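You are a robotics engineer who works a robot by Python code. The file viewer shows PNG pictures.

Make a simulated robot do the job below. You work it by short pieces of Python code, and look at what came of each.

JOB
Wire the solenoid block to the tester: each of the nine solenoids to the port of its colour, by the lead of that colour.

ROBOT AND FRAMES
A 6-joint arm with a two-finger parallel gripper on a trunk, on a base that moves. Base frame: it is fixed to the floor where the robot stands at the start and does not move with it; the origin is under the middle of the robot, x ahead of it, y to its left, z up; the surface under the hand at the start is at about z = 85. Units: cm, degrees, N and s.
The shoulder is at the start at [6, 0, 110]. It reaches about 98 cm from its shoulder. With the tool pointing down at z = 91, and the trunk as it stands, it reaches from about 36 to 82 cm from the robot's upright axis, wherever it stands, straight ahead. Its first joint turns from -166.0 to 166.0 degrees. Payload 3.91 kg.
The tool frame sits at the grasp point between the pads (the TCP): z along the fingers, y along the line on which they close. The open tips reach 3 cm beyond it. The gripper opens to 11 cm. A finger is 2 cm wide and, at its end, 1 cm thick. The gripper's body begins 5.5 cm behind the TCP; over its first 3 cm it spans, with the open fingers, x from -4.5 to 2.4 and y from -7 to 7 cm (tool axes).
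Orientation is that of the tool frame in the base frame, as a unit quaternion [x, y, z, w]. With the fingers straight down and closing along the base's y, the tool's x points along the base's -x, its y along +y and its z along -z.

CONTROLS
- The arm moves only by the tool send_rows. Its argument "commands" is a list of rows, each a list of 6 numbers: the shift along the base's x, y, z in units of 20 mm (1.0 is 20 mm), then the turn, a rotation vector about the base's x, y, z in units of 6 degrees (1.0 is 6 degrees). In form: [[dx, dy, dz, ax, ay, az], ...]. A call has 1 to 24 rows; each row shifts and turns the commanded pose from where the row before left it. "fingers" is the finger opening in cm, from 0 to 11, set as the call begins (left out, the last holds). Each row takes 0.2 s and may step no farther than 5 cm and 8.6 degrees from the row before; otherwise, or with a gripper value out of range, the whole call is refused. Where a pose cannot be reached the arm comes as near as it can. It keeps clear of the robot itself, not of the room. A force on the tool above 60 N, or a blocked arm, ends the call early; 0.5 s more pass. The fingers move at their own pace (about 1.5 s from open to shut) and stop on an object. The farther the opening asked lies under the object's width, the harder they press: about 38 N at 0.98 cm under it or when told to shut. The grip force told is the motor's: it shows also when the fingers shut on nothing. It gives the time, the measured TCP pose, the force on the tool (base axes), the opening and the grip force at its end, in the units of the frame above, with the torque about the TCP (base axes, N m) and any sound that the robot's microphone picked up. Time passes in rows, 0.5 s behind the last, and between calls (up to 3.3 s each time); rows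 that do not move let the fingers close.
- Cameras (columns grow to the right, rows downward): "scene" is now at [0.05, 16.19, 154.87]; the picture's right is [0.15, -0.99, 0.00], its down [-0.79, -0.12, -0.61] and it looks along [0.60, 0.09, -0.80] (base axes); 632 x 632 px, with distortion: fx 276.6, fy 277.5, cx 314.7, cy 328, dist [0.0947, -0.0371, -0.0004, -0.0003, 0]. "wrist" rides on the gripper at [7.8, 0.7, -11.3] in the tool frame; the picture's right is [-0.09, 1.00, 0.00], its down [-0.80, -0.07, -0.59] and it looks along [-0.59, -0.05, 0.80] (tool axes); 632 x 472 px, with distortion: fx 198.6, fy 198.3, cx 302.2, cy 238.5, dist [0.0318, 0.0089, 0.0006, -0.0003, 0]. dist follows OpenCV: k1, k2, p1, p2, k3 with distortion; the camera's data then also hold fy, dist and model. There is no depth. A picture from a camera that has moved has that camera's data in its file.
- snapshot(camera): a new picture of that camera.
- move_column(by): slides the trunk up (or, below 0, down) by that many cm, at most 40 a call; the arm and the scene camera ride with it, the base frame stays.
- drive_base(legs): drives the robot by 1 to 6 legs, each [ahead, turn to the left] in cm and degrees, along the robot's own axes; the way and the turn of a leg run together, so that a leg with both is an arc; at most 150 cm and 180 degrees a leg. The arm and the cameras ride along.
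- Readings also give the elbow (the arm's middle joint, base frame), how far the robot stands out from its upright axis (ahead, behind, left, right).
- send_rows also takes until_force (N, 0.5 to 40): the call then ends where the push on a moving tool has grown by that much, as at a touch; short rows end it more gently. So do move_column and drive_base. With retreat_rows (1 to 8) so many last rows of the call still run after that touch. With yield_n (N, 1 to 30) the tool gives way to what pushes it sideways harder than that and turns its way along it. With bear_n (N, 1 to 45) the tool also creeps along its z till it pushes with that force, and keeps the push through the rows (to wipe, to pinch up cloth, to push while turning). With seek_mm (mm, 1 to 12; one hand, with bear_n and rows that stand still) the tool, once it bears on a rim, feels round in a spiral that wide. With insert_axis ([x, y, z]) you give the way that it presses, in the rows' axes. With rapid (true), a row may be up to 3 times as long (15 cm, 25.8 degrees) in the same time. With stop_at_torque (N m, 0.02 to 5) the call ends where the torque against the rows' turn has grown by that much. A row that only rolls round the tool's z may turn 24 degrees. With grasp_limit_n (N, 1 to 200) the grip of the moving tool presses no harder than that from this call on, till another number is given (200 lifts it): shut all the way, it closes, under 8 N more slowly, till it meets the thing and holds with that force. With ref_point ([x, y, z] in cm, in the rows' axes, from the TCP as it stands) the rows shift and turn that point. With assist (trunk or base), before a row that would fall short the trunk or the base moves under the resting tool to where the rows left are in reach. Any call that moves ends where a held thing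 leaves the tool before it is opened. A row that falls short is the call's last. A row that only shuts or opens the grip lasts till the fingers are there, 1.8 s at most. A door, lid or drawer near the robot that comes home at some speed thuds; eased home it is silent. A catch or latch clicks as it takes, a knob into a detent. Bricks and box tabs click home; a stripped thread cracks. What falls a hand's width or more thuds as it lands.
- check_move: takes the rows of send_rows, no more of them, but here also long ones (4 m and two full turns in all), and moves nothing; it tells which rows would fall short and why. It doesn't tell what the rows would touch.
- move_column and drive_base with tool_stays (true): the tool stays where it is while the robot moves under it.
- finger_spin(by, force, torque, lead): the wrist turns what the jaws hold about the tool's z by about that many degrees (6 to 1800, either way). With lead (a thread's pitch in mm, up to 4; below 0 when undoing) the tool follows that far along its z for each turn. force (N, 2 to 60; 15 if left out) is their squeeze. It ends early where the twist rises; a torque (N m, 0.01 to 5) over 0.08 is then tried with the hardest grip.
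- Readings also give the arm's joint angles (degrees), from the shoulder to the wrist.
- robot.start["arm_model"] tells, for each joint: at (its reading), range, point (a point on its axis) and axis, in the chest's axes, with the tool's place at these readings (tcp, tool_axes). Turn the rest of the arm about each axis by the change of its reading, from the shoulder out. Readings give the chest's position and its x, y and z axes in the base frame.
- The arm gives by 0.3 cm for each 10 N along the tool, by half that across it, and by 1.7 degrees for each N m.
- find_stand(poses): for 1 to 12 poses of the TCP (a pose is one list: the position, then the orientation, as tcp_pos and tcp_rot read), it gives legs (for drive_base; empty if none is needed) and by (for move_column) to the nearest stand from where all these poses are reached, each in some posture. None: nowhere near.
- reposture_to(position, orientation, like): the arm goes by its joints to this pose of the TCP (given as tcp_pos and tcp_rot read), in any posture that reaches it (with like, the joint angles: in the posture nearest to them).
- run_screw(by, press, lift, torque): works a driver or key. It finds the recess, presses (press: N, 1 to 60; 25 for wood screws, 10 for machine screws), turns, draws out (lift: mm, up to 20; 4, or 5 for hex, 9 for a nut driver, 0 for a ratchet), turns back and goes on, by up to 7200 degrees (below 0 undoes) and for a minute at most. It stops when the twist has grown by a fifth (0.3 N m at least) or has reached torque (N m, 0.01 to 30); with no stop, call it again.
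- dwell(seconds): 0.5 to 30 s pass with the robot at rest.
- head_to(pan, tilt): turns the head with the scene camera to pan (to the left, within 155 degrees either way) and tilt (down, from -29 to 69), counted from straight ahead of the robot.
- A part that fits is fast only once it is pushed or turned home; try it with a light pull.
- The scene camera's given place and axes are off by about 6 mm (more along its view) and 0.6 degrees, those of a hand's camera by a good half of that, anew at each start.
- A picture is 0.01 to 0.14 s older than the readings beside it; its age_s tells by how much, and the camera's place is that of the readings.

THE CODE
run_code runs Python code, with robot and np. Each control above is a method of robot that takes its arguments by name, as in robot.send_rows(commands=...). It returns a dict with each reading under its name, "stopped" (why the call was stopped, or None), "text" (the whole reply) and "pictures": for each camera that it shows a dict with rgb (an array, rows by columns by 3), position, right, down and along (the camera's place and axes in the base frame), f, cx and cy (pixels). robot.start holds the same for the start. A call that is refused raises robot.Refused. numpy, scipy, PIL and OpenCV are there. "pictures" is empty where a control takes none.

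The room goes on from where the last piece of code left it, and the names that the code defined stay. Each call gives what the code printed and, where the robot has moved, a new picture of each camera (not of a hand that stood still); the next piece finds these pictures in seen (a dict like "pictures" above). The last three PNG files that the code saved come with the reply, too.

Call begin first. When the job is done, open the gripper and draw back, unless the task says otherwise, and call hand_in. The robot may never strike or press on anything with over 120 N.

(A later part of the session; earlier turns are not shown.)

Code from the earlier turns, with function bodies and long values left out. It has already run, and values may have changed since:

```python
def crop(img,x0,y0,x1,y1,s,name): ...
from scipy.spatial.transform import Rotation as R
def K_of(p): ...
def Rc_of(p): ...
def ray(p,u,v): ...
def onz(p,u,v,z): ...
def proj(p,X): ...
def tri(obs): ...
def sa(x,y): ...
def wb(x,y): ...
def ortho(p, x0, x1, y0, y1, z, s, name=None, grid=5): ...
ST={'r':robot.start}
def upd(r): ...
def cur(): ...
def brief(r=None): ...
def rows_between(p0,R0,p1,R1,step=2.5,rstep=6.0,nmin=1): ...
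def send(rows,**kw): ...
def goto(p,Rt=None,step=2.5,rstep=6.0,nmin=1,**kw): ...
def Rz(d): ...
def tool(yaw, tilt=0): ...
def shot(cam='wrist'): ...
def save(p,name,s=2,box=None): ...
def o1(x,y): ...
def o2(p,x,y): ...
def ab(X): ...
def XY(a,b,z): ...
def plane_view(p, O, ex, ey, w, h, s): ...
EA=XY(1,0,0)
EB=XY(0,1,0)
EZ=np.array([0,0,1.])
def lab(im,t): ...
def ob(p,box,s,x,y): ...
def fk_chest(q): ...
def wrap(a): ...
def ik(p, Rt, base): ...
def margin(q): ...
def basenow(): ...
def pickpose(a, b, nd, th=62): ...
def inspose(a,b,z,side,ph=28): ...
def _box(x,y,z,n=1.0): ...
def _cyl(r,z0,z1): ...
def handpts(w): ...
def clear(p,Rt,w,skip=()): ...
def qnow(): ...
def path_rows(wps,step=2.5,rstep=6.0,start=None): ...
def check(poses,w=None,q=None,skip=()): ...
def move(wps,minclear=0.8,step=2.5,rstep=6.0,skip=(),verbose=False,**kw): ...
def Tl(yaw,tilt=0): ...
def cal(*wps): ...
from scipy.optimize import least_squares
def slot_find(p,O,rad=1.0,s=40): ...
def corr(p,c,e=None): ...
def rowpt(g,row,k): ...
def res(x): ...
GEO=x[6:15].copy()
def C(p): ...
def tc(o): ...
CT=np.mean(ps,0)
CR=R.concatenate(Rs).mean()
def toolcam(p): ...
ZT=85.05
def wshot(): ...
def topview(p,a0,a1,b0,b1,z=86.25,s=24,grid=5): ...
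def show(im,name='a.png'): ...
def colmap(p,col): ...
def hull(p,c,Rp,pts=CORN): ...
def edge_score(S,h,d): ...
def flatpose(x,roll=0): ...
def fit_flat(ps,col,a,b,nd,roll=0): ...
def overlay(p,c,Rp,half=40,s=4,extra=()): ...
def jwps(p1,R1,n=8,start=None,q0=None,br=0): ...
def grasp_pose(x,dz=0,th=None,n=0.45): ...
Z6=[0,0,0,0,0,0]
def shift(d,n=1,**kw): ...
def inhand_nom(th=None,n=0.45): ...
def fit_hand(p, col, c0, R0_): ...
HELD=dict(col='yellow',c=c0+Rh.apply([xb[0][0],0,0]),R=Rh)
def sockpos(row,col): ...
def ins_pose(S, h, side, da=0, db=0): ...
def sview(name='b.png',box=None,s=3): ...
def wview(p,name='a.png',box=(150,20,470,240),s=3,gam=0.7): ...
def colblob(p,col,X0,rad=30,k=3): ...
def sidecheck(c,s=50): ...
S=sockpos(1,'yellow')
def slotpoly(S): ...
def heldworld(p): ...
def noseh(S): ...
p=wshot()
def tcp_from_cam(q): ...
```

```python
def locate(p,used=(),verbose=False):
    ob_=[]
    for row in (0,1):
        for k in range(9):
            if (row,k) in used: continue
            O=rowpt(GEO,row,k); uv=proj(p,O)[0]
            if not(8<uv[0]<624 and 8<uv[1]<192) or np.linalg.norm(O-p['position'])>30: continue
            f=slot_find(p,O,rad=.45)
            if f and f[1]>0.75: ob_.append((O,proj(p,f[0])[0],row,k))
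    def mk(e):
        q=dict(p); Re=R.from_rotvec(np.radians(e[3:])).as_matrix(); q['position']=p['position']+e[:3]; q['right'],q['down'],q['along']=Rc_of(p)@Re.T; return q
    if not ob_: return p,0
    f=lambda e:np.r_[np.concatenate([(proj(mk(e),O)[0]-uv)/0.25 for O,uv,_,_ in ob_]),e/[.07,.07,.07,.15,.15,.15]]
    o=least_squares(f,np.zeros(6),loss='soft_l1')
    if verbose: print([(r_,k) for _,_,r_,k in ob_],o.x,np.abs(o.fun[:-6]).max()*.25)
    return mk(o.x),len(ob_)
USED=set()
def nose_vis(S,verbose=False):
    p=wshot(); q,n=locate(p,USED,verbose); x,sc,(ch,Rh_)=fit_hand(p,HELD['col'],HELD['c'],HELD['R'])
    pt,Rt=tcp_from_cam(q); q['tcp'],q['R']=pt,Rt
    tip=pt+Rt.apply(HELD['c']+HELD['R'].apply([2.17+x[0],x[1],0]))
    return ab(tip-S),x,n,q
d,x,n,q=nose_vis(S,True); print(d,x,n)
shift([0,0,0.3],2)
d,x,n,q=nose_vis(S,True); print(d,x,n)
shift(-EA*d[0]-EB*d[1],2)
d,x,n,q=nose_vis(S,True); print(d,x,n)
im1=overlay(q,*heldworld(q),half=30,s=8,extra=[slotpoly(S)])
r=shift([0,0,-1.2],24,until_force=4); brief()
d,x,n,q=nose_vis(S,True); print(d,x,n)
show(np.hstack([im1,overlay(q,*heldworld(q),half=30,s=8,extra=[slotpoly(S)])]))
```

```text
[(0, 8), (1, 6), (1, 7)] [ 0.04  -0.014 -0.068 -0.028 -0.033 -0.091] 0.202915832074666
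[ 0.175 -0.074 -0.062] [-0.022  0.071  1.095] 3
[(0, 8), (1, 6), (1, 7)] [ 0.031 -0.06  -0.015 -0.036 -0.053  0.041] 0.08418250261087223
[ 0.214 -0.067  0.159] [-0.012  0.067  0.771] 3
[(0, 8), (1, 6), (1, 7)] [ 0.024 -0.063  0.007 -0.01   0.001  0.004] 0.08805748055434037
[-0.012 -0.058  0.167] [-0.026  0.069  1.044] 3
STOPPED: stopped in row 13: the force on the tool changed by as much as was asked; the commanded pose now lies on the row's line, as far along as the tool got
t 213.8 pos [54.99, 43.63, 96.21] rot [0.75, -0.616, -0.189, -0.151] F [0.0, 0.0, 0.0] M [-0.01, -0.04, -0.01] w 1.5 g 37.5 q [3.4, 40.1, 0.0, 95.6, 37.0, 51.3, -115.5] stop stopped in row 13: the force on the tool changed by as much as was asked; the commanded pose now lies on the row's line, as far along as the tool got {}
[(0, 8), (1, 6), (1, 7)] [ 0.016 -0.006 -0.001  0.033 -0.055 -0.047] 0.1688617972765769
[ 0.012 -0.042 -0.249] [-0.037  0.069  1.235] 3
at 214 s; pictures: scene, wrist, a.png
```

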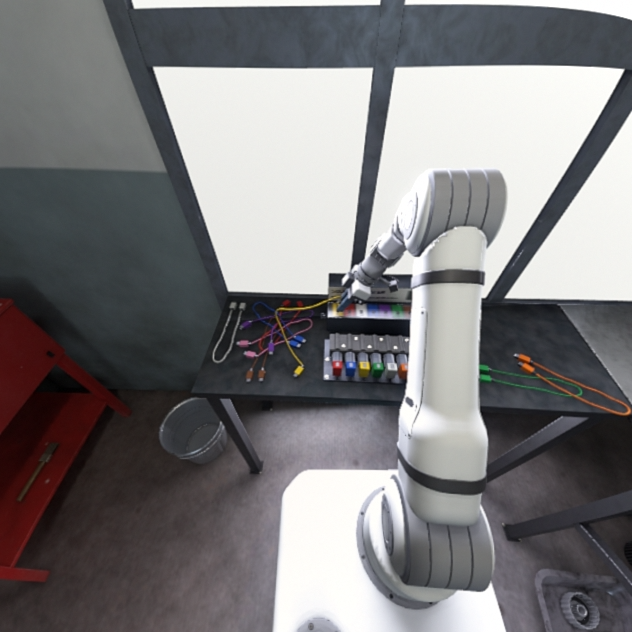

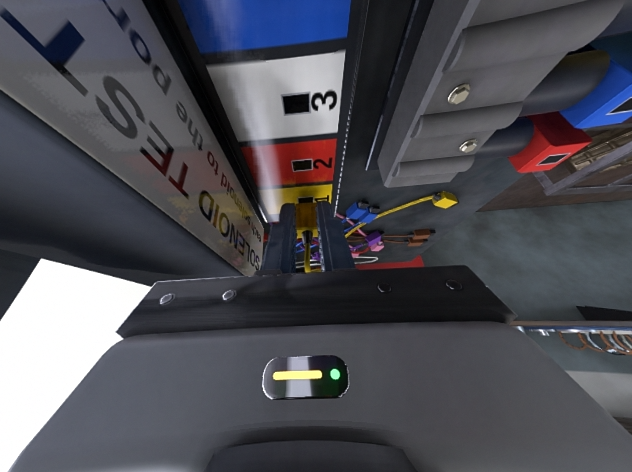

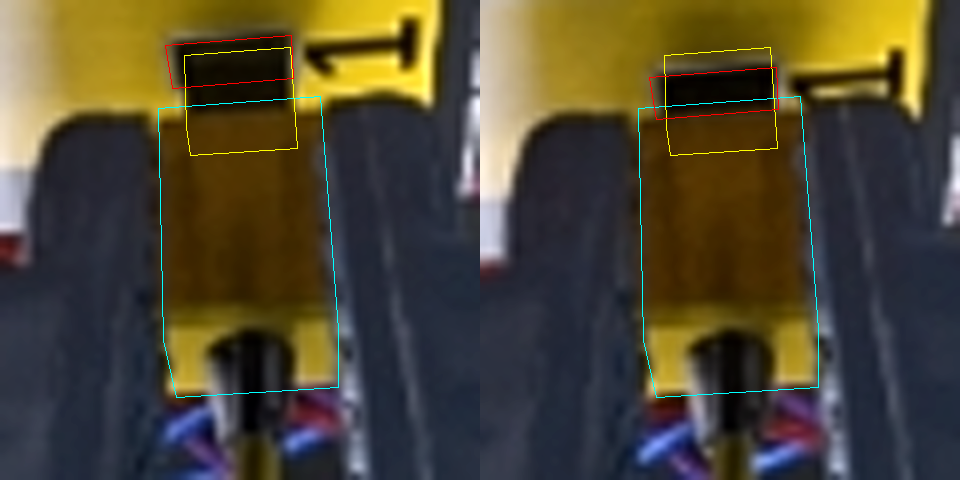

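```python
r=shift([0,0,-1.1],22,until_force=16); print(r['text'])
d,x,n,q=nose_vis(S,True); print(d,x,n)
show(overlay(q,*heldworld(q),half=30,s=8,extra=[slotpoly(S)]))
```

```text
time: 218.4
tcp_pos: [55.0, 43.64, 95.73]
tcp_rot: [0.751, -0.613, -0.192, -0.155]
wrist_force: [1.4, 1.8, 13.4]
moment: [0.25, -0.04, -0.05]
width: 1.5
grasp_force: 37.6
joint angles: [3.6, 40.6, 0.0, 95.7, 38.1, 50.9, -116.9]
elbow: [29.2, 28.68, 138.08]
joints allow a turn about the tool's z of: [290.0, -50.0]
trunk travel left (down, up): [-52.5, 8.5]
robot x, y, heading: [-4.99, 21.37, 14.4]
stands out: [69.1, 26.0, 26.3, 26.3]
chest position: [-5.08, 21.46, 110.03]
chest axes: [[0.9677, 0.2522, 0.0008], [-0.2522, 0.9677, 0.0], [-0.0008, -0.0002, 1.0]]
head pan, tilt: [0.0, 47.9]
[(0, 8), (1, 6), (1, 7)] [ 0.057 -0.016 -0.04  -0.017 -0.07  -0.044] 0.16159797542087517
[ 0.015 -0.045 -0.633] [-0.039  0.061  0.682] 3
at 218 s; pictures: scene, wrist, a.png
```

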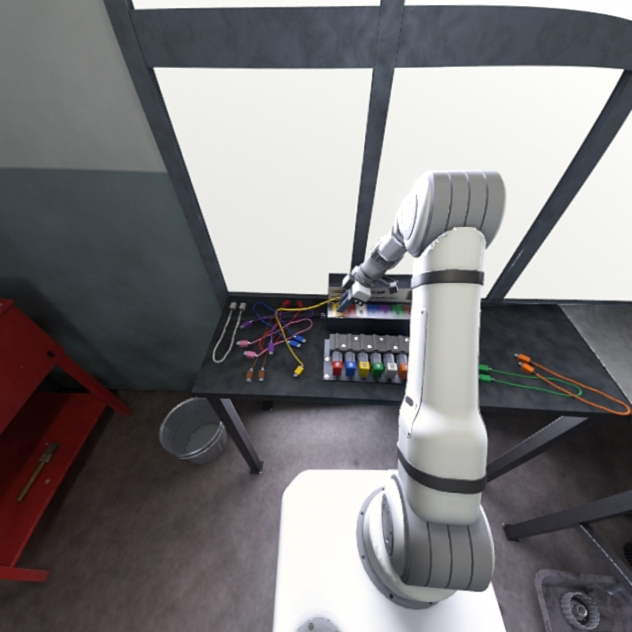

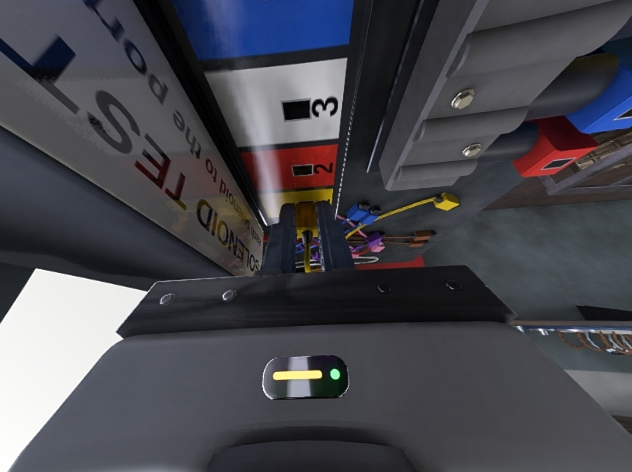

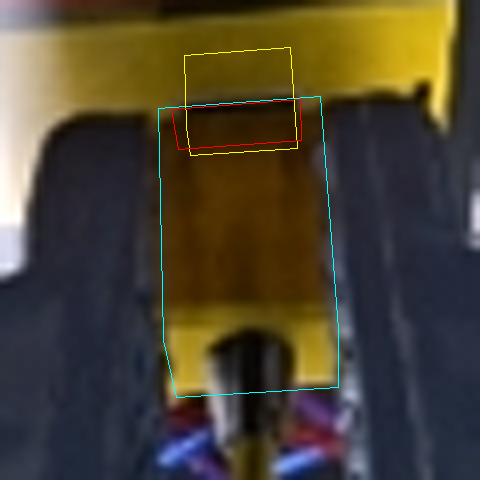

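```python
KEYS=set(robot.start.keys())|{'joints allow a turn about the tool\'s z of'}
def extra(r): return {k:v for k,v in r.items() if k not in KEYS}
for i in range(6):
    r=send([[0,0,-0.05,0,0,0],Z6,Z6]); d,x,n,q=nose_vis(S); print(r['wrist_force'],r['moment'],noseh(S),d,x,extra(r))
    if r['wrist_force'][2]>24: break
show(overlay(q,*heldworld(q),half=30,s=8,extra=[slotpoly(S)]))
```

```text
[1.2, 2.2, 13.8] [0.32, 0.0, 0.02] [-0.058 -0.056 -0.725] [ 0.025 -0.042 -0.654] [-0.038  0.071  1.097] {'mean force': [0.6, 2.32, 14.18]}
[-0.6, 2.2, 13.3] [0.24, 0.02, 0.08] [-0.122 -0.019 -0.941] [ 0.056 -0.011 -0.919] [-0.001  0.089  1.766] {'mean force': [-0.52, 2.49, 13.49], 'heard': 'snap'}
[0.3, 2.6, 13.3] [0.24, -0.01, 0.01] [ 0.039 -0.001 -1.037] [ 0.048  0.001 -0.987] [-0.001  0.089  1.775] {'mean force': [0.72, 2.07, 12.89]}
[0.5, 1.5, 15.4] [0.23, 0.02, -0.03] [ 0.048  0.017 -1.049] [ 0.042  0.005 -1.015] [0.008 0.087 1.66 ] {'mean force': [0.59, 2.16, 15.55]}
[0.0, 1.8, 18.1] [0.27, 0.06, -0.01] [ 0.036  0.01  -1.049] [ 0.044  0.005 -0.985] [-0.001  0.09   1.788] {'mean force': [0.51, 2.49, 17.66]}
[0.0, 2.6, 19.7] [0.28, 0.08, 0.05] [ 0.038  0.014 -1.067] [ 0.058  0.006 -1.011] [0.012 0.093 1.569] {'mean force': [0.83, 2.07, 19.66]}
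at 223 s; pictures: scene, wrist, a.png
```

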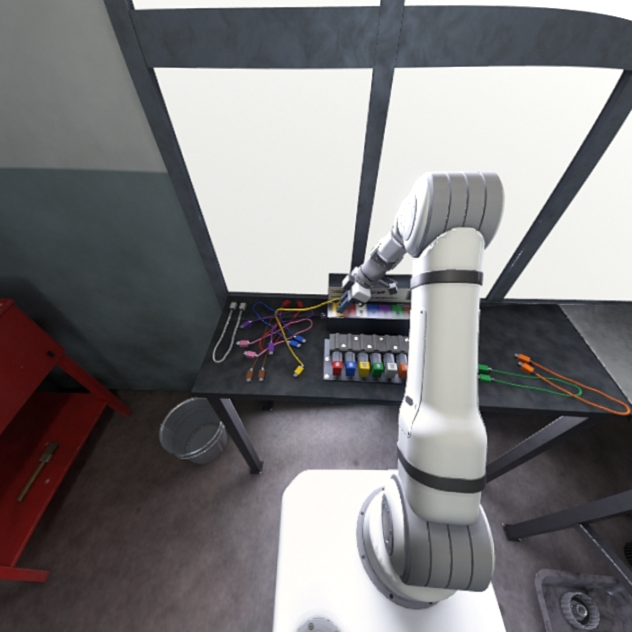

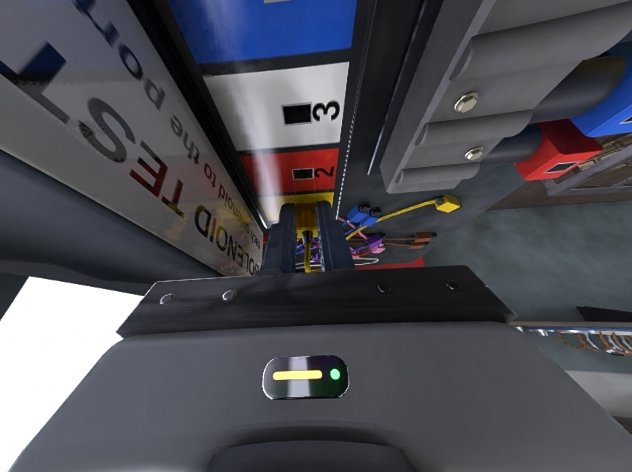

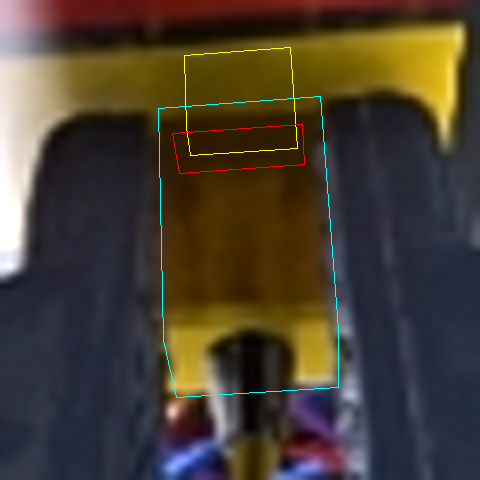

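```python
def mforce():
    r=upd(robot.dwell(seconds=0.6)); return np.array(r.get('mean force',r['wrist_force']))
def unload(S,pull=3.0):
    F=mforce(); shift([0,0,max(0,(F[2]-2)/24)],4); F=mforce()
    for i in range(8):
        if F[2]<-pull+0.8: break
        shift([0,0,min(0.2,(F[2]+pull)/25)],2); F=mforce()
    d=nose_vis(S)[0]; print('pull test F',F,'nose',d)
    shift([0,0,F[2]/25],1)
    return F,d
def release(w=2.6,back=6):
    send([Z6]*3,fingers=w); zt=cur()[1].apply([0,0,1]); shift(-zt*2+EZ*0.5,3); shift(-zt*(back-2)+EZ*2,3)
unload(S); release(); USED.add((1,8)); brief()
p=wshot(); wview(p,box=(200,100,480,260),s=3); sview(s=4,box=(190,240,400,400));
```

```text
pull test F [-0.9  -0.81 -4.85] nose [ 0.04   0.01  -1.015]
t 230.8 pos [55.54, 40.89, 103.31] rot [0.752, -0.613, -0.19, -0.151] F [0.3, -0.2, 0.3] M [0.04, -0.01, 0.02] w 2.56 g 0.1 q [6.3, 34.2, 0.0, 93.4, 33.2, 59.0, -112.2] stop None {}
at 231 s; pictures: scene, wrist, a.png, b.png
```

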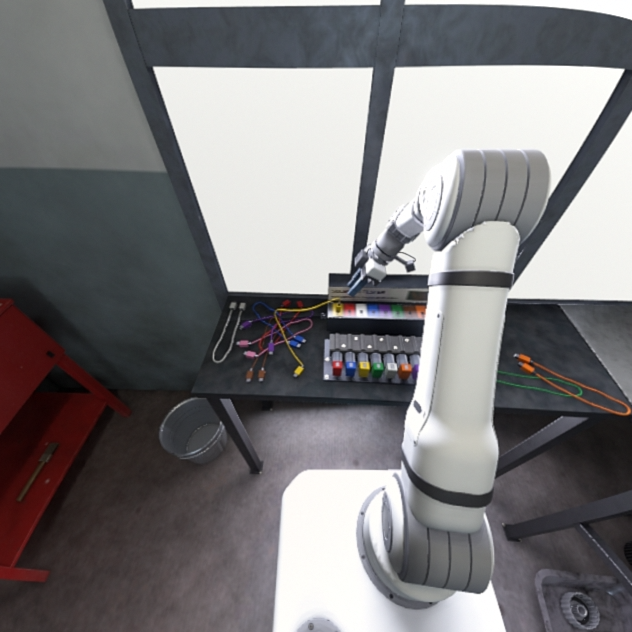

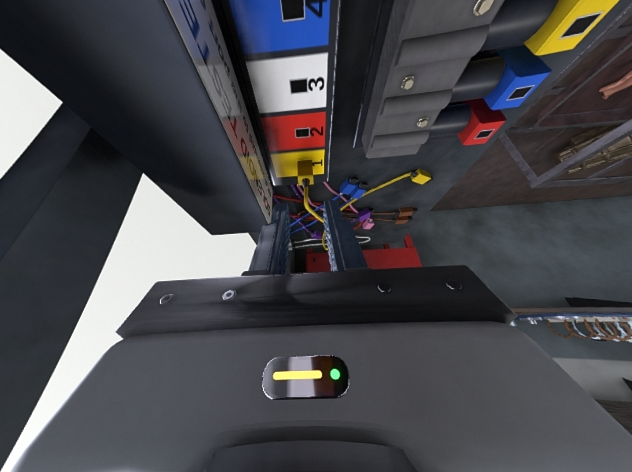

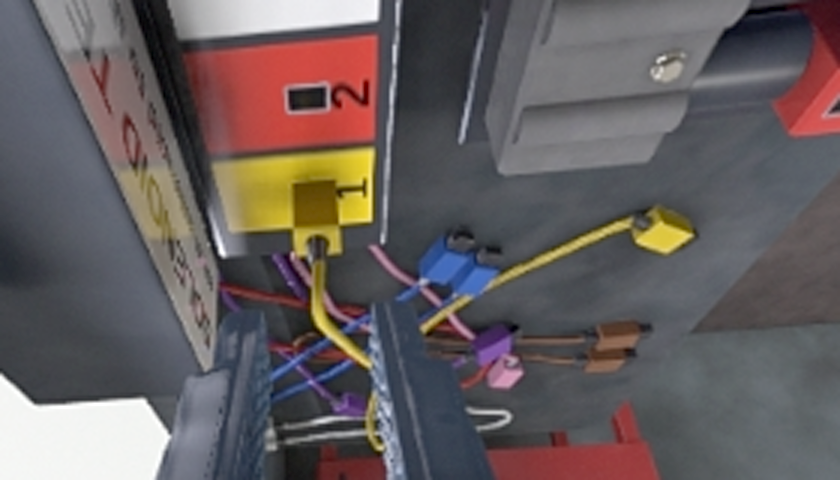

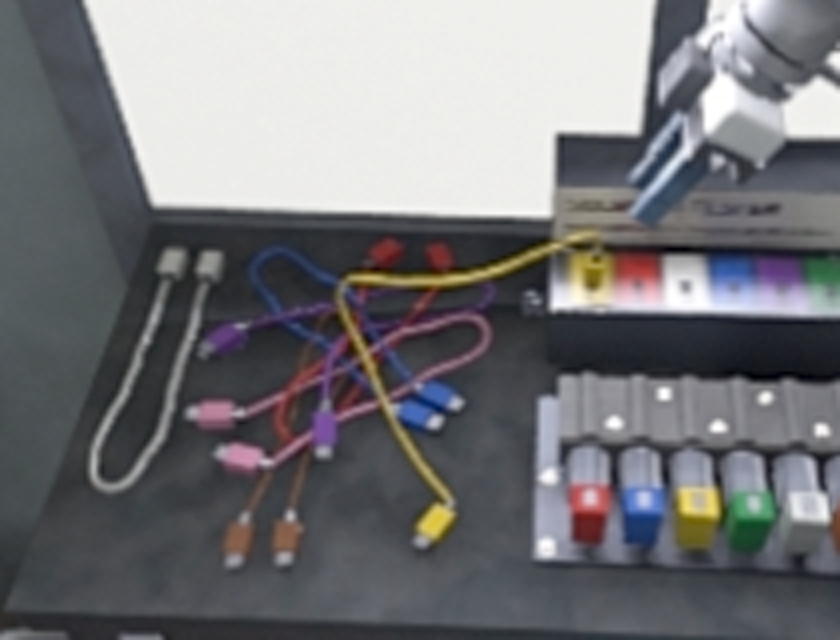

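```python
move([(XY(55,32,108),None),(XY(44,40,106),Tl(45,0)),(XY(45,48,96),Tl(30,0))],verbose=True); p=wshot()
show(topview(p,35,62,35,62,s=30)); c=sview(s=4,box=(190,240,400,400))
```

```text
{'ok': True, 'margin': 27, 'jump': 11, 'clear': (4.79, 'fing', 'panel'), 'q': array([-30.,  27., 116.,   0.,  37.,   3.])}
at 235 s; pictures: scene, wrist, a.png, b.png
```

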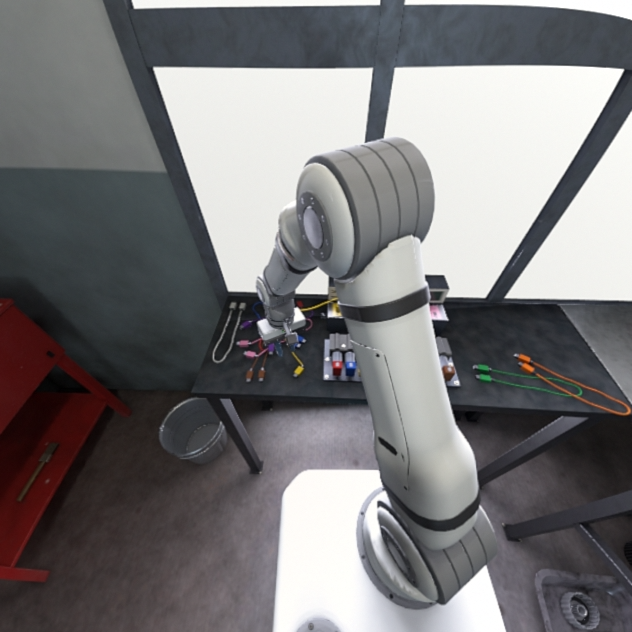

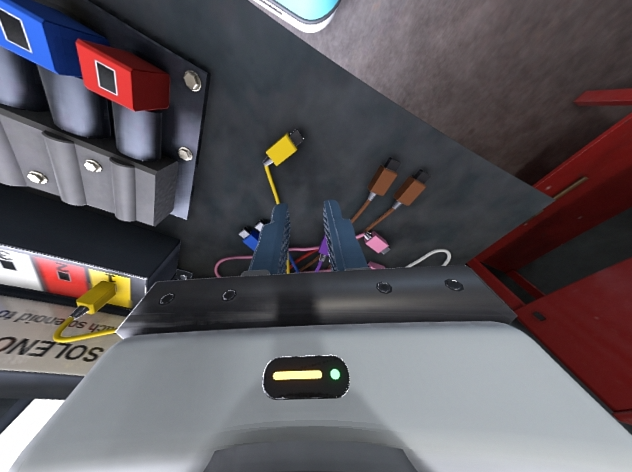

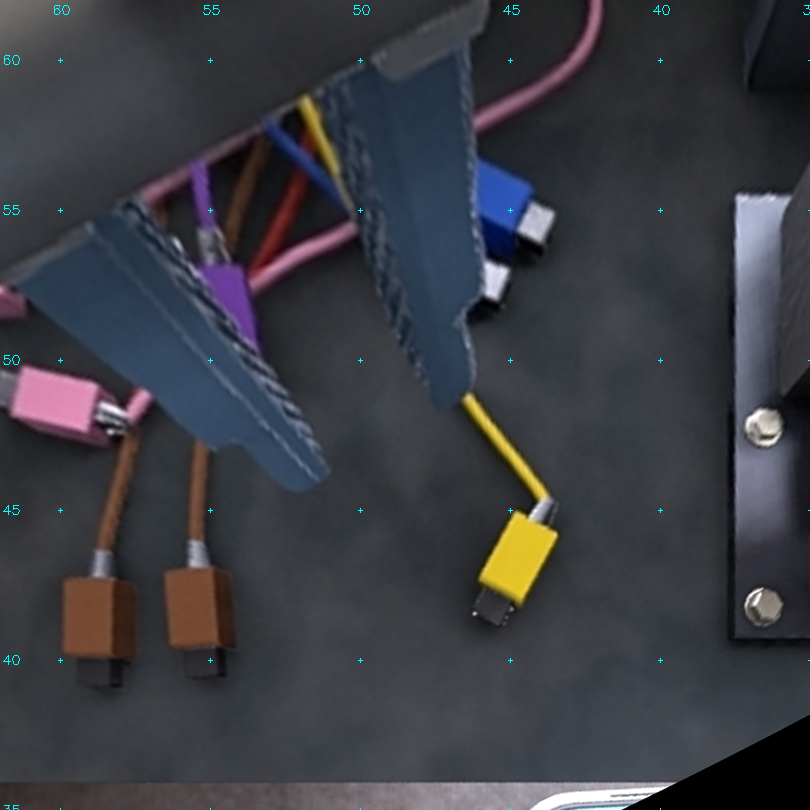

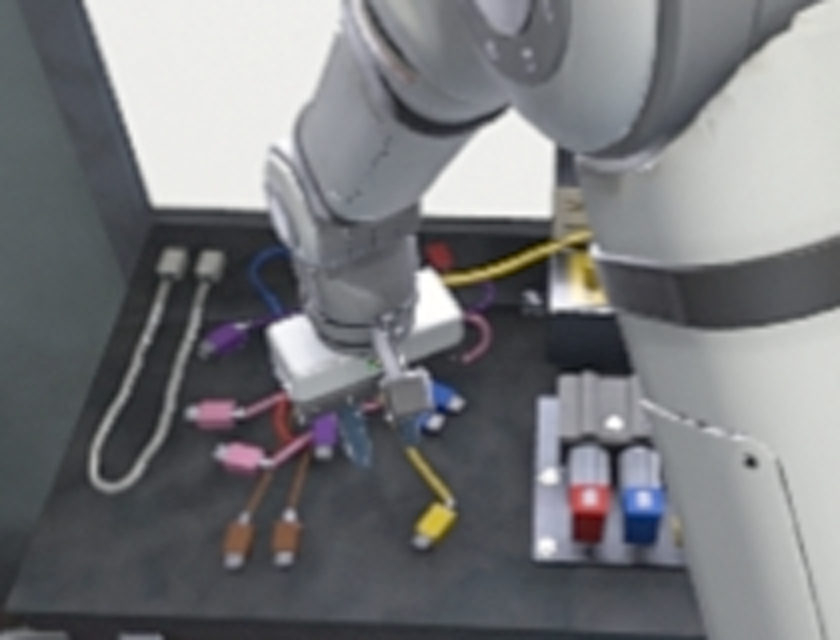

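```python
def vpose(x,dz=0,flip=False): return XY(x[0],x[1],ZT+3.15+dz),Tl(x[2]+(0 if flip else 180),0)
def turnplug(col,x,x2,flip=False,w=2.6,lift=0.6,via=(),roll=0):
    move(jwps(*vpose(x,5,flip),n=4),fingers=w)
    move([vpose(x,2.0,flip)]); p=wshot(); xx,sc=fit_flat(p,col,*x,roll=roll); print('refit',xx,sc)
    if sc>0.45 and np.linalg.norm(xx[:2]-x[:2])<0.5: x=np.r_[(x[:2]+2*xx[:2])/3,(x[2]+xx[2])/2]
    move([vpose(x,0.45,flip)],minclear=0); goto(*vpose(x,0,flip),step=0.15,until_force=4)
    r=send([Z6]*3,fingers=0); print('width',r['width'])
    shift([0,0,lift],max(2,int(lift)))
    move(list(via)+[vpose(x2,lift,flip)],minclear=0.2,step=1.0,rstep=5)
    if lift>1: move([vpose(x2,0.6,flip)],minclear=0,step=1.0)
    goto(*vpose(x2,-0.05,flip),step=0.15,until_force=4)
    send([Z6]*3,fingers=w); shift([0,0,5],4)
    p=wshot(); xx,sc=fit_flat(p,col,*x2,roll=roll); print('now',xx,sc); return xx,p
x,sc=fit_flat(p,'yellow',43.3,44.7,152); print(x,sc)
xx,p=turnplug('yellow',x,np.array([43.3,44.5,212]))
show(overlay(p,*flatpose(xx),half=60))
```

```text
[ 43.526  44.712 149.905] 0.7170552611351013
refit [ 43.52   44.695 151.082] 0.5360056161880493
width 1.5
now [ 43.392  44.361 202.337] 0.5616576671600342
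at 250 s; pictures: scene, wrist, a.png
```

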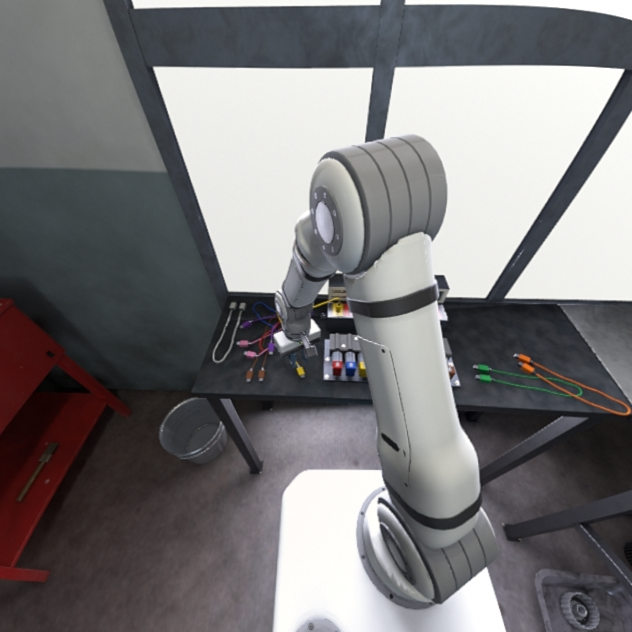

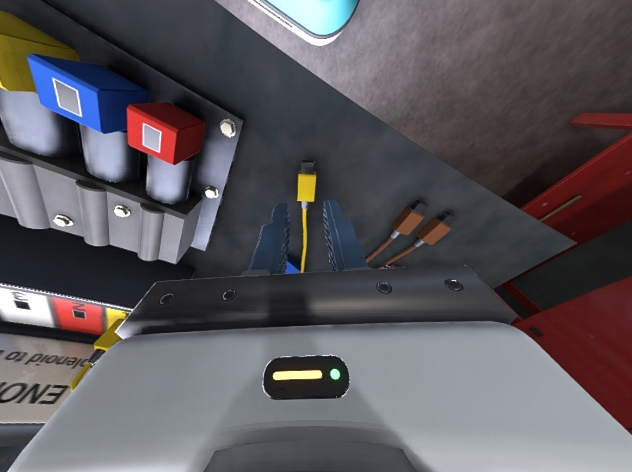

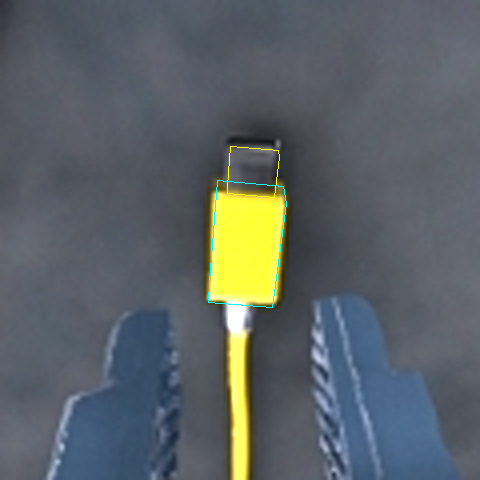

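```python
def pick(col,x,w=2.6,hover=8,th=None,n=0.45,roll=0,app=True,zoff=0):
    global HELD
    x=np.array(x,float); gp=lambda dz:grasp_pose(x,dz+zoff,th,n); ims=[]
    if app: move(jwps(*gp(hover),n=10),verbose=True,fingers=w)
    for dz in (2.8,1.5):
        move([gp(dz)],step=1.5,fingers=w); p=wshot(); xx,sc=fit_flat(p,col,*x,roll=roll); print('refit',xx,round(sc,2)); ims.append(overlay(p,*flatpose(xx,roll),half=30,s=5))
        if sc<0.4 or np.linalg.norm(xx[:2]-x[:2])>0.8 or abs(xx[2]-x[2])>14:
            show(np.hstack(ims)); raise RuntimeError('plug not where expected')
        x=np.r_[(x[:2]+2*xx[:2])/3,(x[2]+xx[2])/2]
    move([gp(0.45)],minclear=0,step=0.6)
    r=goto(*gp(-0.4),step=0.1,until_force=3); dz=cur()[0][2]-gp(0)[0][2]; print('dz at touch',round(dz,2),r['stopped'] is not None)
    if dz>0.25: show(np.hstack(ims)); raise RuntimeError('early touch')
    shift([0,0,0.08]); r=send([Z6]*3,fingers=0); print('width',r['width'])
    shift([0,0,3],4)
    c0,Rh=inhand_nom(th,n); p=wshot(); xb=fit_hand(p,col,c0,Rh); print('in hand',xb[:2],'width',ST['r']['width']); ims.append(overlay(toolcam(p),*xb[2],half=30,s=5))
    HELD=dict(col=col,c=c0+Rh.apply([xb[0][0],0,0]),R=Rh); show(np.hstack(ims))
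move([(XY(45,48,100),None)])
pick('yellow',xx)
sview(s=4,box=(190,240,400,400));
```

```text
{'ok': True, 'margin': 9, 'jump': 4, 'clear': (6.23, 'fing', 'block'), 'q': array([-24.,  56.,  79.,   5., 106.,   4.])}
refit [ 43.112  44.164 204.438] 0.59
refit [ 43.154  44.279 204.208] 0.58
STOPPED: stopped in row 5: the force on the tool changed by as much as was asked; the commanded pose now lies on the row's line, as far along as the tool got
dz at touch -0.02 True
width 1.5
in hand (array([-0.198,  0.026, -0.571]), np.float64(0.6199413537979126)) width 1.5
at 264 s; pictures: scene, wrist, a.png, b.png
```

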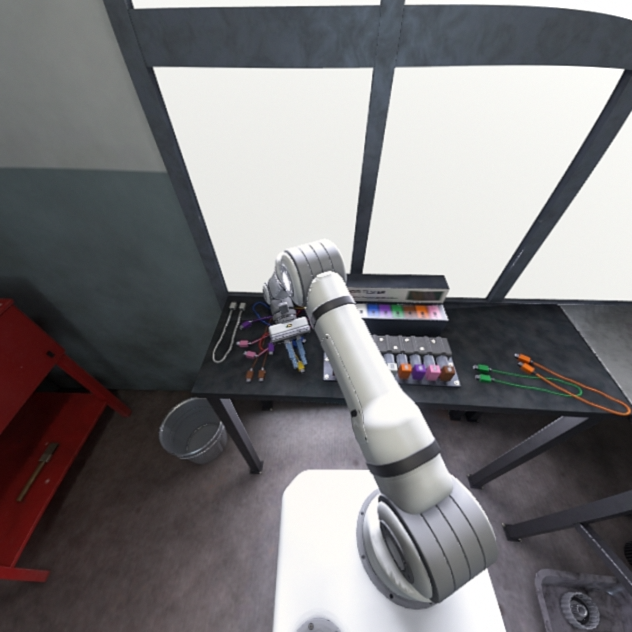

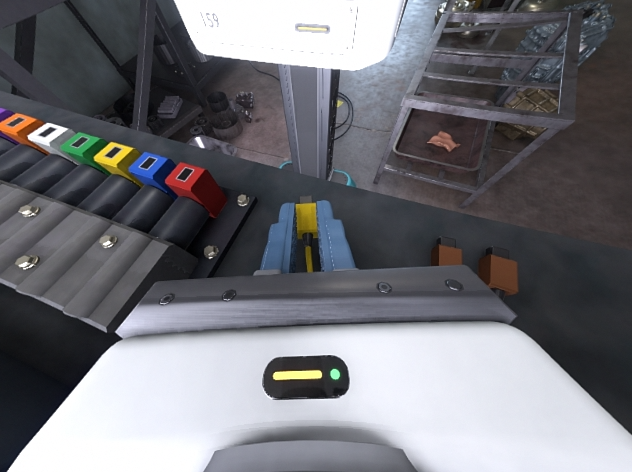

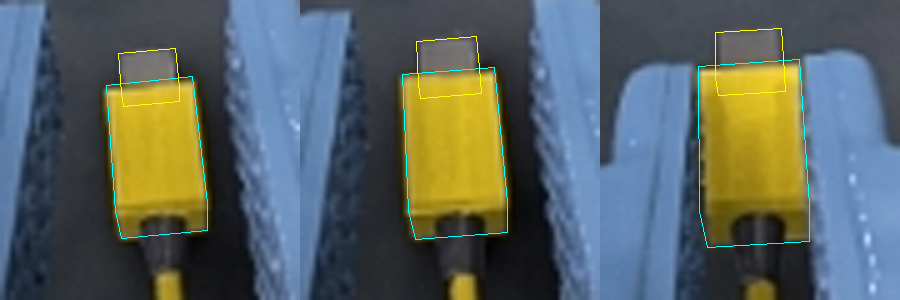

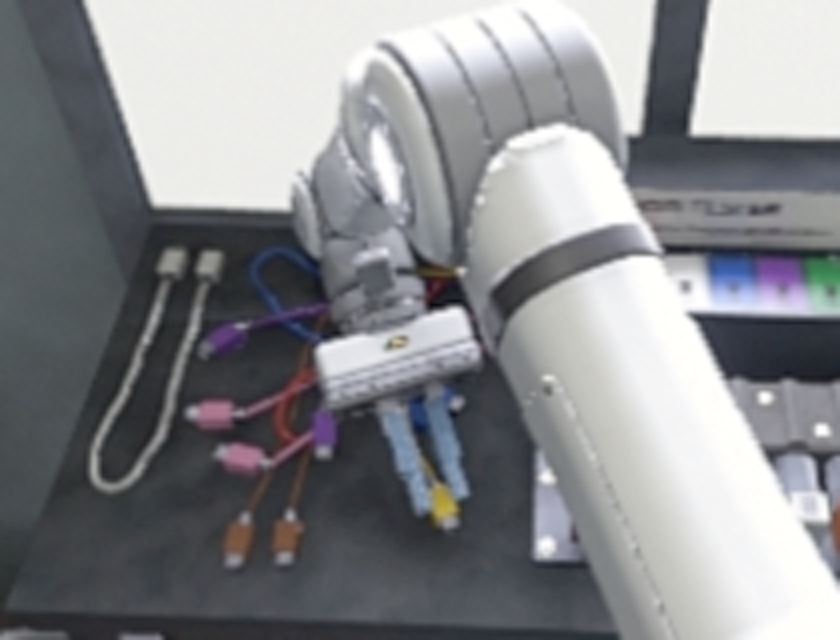

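```python
S=sockpos(0,'yellow')
move([(cur()[0]+EZ*8,None)])
move(jwps(*ins_pose(XY(43.4,36,90.4),9,-1),n=12),verbose=True,step=1.5,rstep=5)
move([ins_pose(S,5,-1),ins_pose(S,1.0,-1)],step=1.2,verbose=True)
d,x,n,q=nose_vis(S,True); print(d,x,n)
show(overlay(q,*heldworld(q),half=40,s=6,extra=[slotpoly(S)])); sview(s=4,box=(190,240,440,400));
```

```text
{'ok': True, 'margin': 8, 'jump': 5, 'clear': (7.79, 'fing', 'block'), 'q': array([   0.,   12.,  130.,   42.,   45., -119.])}
{'ok': True, 'margin': 16, 'jump': 2, 'clear': (2.05, 'fing', 'socks'), 'q': array([  15.,   23.,  131.,   44.,   41., -139.])}
[(0, 4), (0, 5), (0, 6)] [ 0.023 -0.094  0.006 -0.006 -0.01   0.009] 0.24532601860386194
[0.137 0.104 0.863] [-0.037  0.022 -0.938] 3
at 275 s; pictures: scene, wrist, a.png, b.png
```

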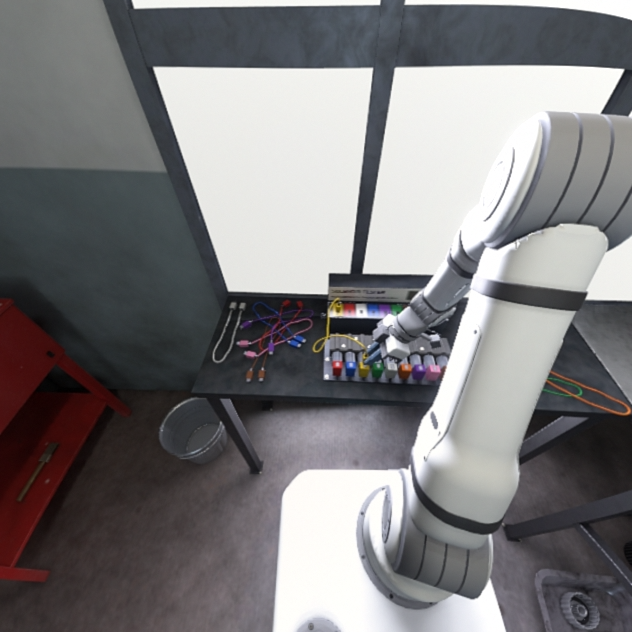

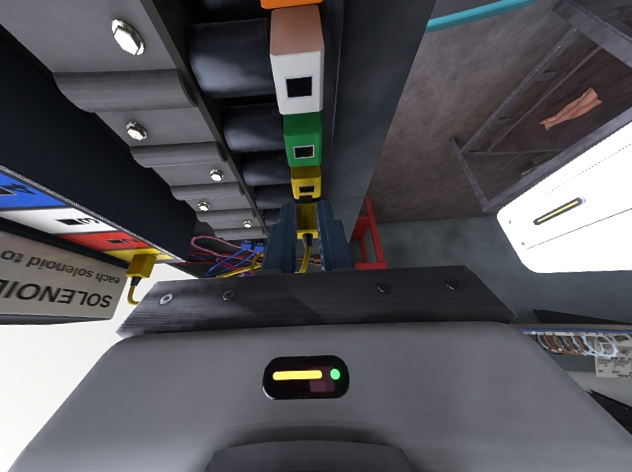

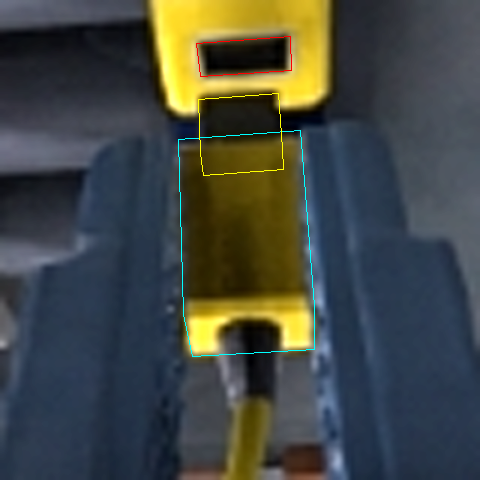

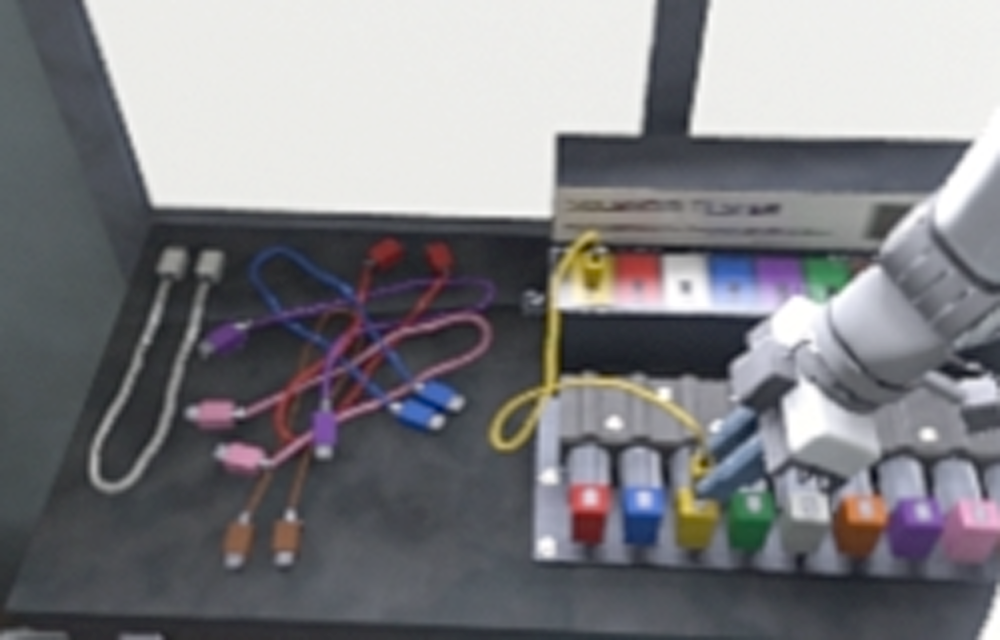

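```python
def insert(S,db0=0.0,tries=3):
    ims=[]
    for t in range(tries):
        d,x,n,q=nose_vis(S); print('hover',d,x,n)
        if abs(x[0])>0.25 or max(abs(d[0]),abs(d[1]))>0.6: show(overlay(q,*heldworld(q),half=40,s=6,extra=[slotpoly(S)])); raise RuntimeError('check alignment')
        shift(-EA*d[0]-EB*(d[1]-db0)+EZ*(0.45-d[2]),3)
        d,x,n,q=nose_vis(S); print('near',d,x,n); ims.append(overlay(q,*heldworld(q),half=30,s=5,extra=[slotpoly(S)]))
        shift(-EA*d[0]*.8-EB*(d[1]-db0)*.6+EZ*(0.25-d[2]),2)
        r=shift([0,0,-1.0],16,until_force=5); d,x,n,q=nose_vis(S); print('touch',d,x,n,r['wrist_force'])
        if d[2]<-0.2: break
        ims.append(overlay(q,*heldworld(q),half=30,s=5,extra=[slotpoly(S)])); shift([0,0,0.8],3)
    else:
        show(np.hstack(ims)); raise RuntimeError('on the rim')
    return push(S,ims)
def push(S,ims=None):
    ims=ims or []; heard=[]
    r=shift([0,0,-1.3],20,until_force=21); heard.append(r.get('heard')); 
    for i in range(5):
        F=mforce(); d,x,n,q=nose_vis(S); print('push',F,ST['r']['moment'],d,x,heard)
        if F[2]>18.5 and any(heard): break
        if F[2]>24 or abs(x[0])>0.3: break
        r=shift([0,0,-0.17],3); heard.append(r.get('heard'))
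    ims.append(overlay(q,*heldworld(q),half=30,s=5,extra=[slotpoly(S)])); show(np.hstack(ims))
    if not any(h and 'snap' in h for h in heard): raise RuntimeError('no snap')
    F,d2=unload(S)
    if d2[2]-d[2]>0.2: raise RuntimeError('came out')
    return True
insert(S); release(); USED.add((0,6)); sview(s=4,box=(190,240,440,400));
```

```text
hover [0.137 0.104 0.871] [-0.045  0.022 -0.935] 3
near [ 0.074 -0.022  0.445] [ 0.005  0.025 -0.366] 2
STOPPED: stopped in row 6: the force on the tool changed by as much as was asked; the commanded pose now lies on the row's line, as far along as the tool got
touch [-0.036  0.069  0.151] [ 0.016  0.035 -0.057] 2 [0.1, 1.0, 1.0]
hover [-0.03   0.08   0.925] [-0.034  0.026 -0.692] 3
near [ 0.014 -0.048  0.414] [0.009 0.035 0.027] 2
STOPPED: stopped in row 5: the force on the tool changed by as much as was asked; the commanded pose now lies on the row's line, as far along as the tool got
touch [ 0.046 -0.082  0.113] [ 0.042  0.037 -0.376] 2 [0.0, -2.3, 0.5]
hover [-0.097  0.05   0.888] [-0.031  0.021 -0.618] 3
near [ 0.074 -0.094  0.478] [ 0.013  0.035 -0.084] 2
STOPPED: stopped in row 11: the force on the tool changed by as much as was asked; the commanded pose now lies on the row's line, as far along as the tool got
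touch [ 0.041 -0.101 -0.186] [ 0.019  0.035 -0.066] 2 [-0.7, -0.5, -1.3]
Traceback (most recent call last):
  File "code40", line 29, in <module>
    insert(S); release(); USED.add((0,6)); sview(s=4,box=(190,240,440,400));
    ~~~~~~^^^
  File "code40", line 14, in insert
    show(np.hstack(ims)); raise RuntimeError('on the rim')
                          ^^^^^^^^^^^^^^^^^^^^^^^^^^^^^^^^
RuntimeError: on the rim
at 288 s; pictures: scene, wrist, a.png
```

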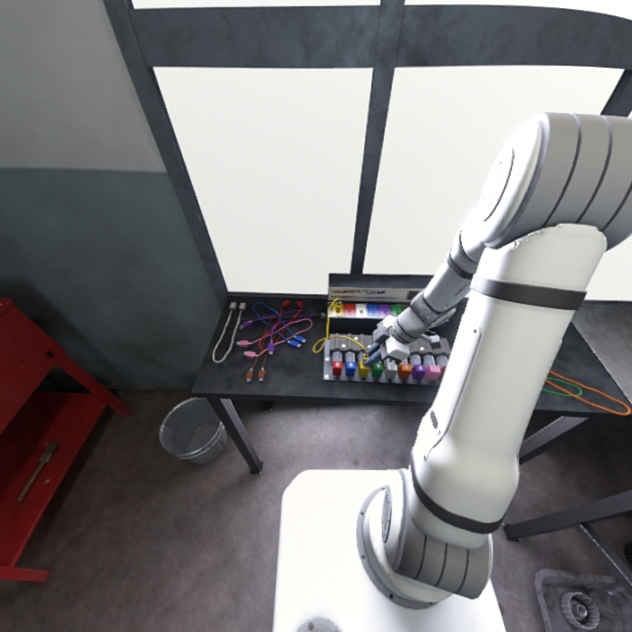

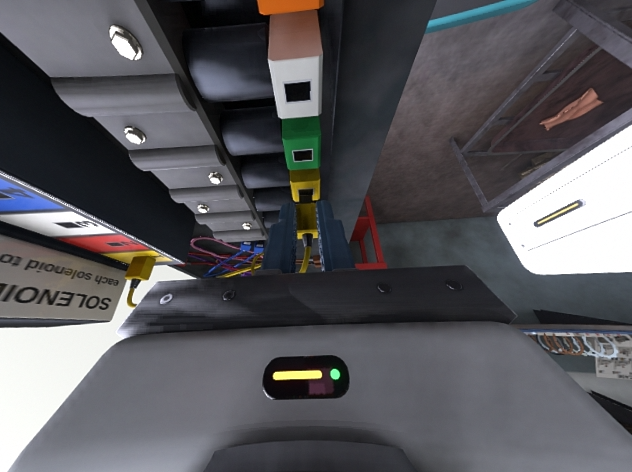

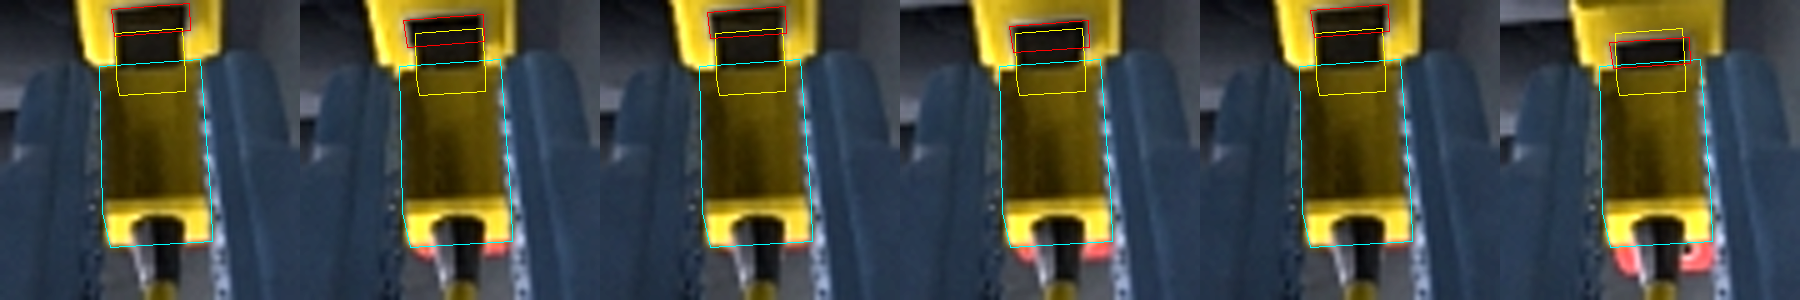

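```python
def insert(S,dbs=(0,-0.12,0.12,-0.24,0.24),thr=-0.13):
    ims=[]; rim=None
    for db0 in dbs:
        d,x,n,q=nose_vis(S); 
        if abs(x[0])>0.25 or max(abs(d[0]),abs(d[1]))>0.6: print('hover',d,x,n); show(overlay(q,*heldworld(q),half=40,s=6,extra=[slotpoly(S)])); raise RuntimeError('check alignment')
        shift(-EA*d[0]-EB*(d[1]-db0)+EZ*(0.55-d[2]),3)
        d,x,n,q=nose_vis(S); print('near',db0,d,x,n)
        shift(-EA*d[0]*.8-EB*(d[1]-db0)*.7+EZ*(0.35-d[2]),2)
        r=shift([0,0,-1.1],16,until_force=6); d,x,n,q=nose_vis(S); print('touch',d,x,n,r['wrist_force'])
        ims=ims[-2:]+[overlay(q,*heldworld(q),half=30,s=5,extra=[slotpoly(S)])]
        if d[2]<thr or (rim is not None and d[2]<rim-0.2): break
        rim=d[2] if rim is None else max(rim,d[2]); shift([0,0,0.8],3)
    else:
        show(np.hstack(ims)); raise RuntimeError('on the rim')
    return push(S,ims)
def send(rows,**kw):
    r=None
    for i in range(0,len(rows),24):
        r=upd(robot.send_rows(commands=[[float(v) for v in x] for x in rows[i:i+24]],**kw))
        if r.get('heard'): print('HEARD',r['heard'])
        if r['stopped']:
            if 'as much as was asked' not in r['stopped']: print('STOPPED:',r['stopped'])
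            break
    return r
insert(S,dbs=(-0.12,-0.2,0)); release(); USED.add((0,6)); sview(s=4,box=(190,240,440,400));
```

```text
near -0.12 [-0.03  -0.158  0.535] [-0.     0.026 -0.377] 2
touch [ 0.02  -0.103 -0.246] [ 0.018  0.038 -0.341] 2 [0.2, 1.0, 1.1]
HEARD snap
push [-0.47  1.75 20.65] [0.4, 0.14, 0.0] [ 0.024 -0.092 -0.878] [0.026 0.04  0.25 ] ['snap']
pull test F [-0.43 -0.42 -2.97] nose [ 0.021 -0.103 -0.873]
at 304 s; pictures: scene, wrist, a.png, b.png
```

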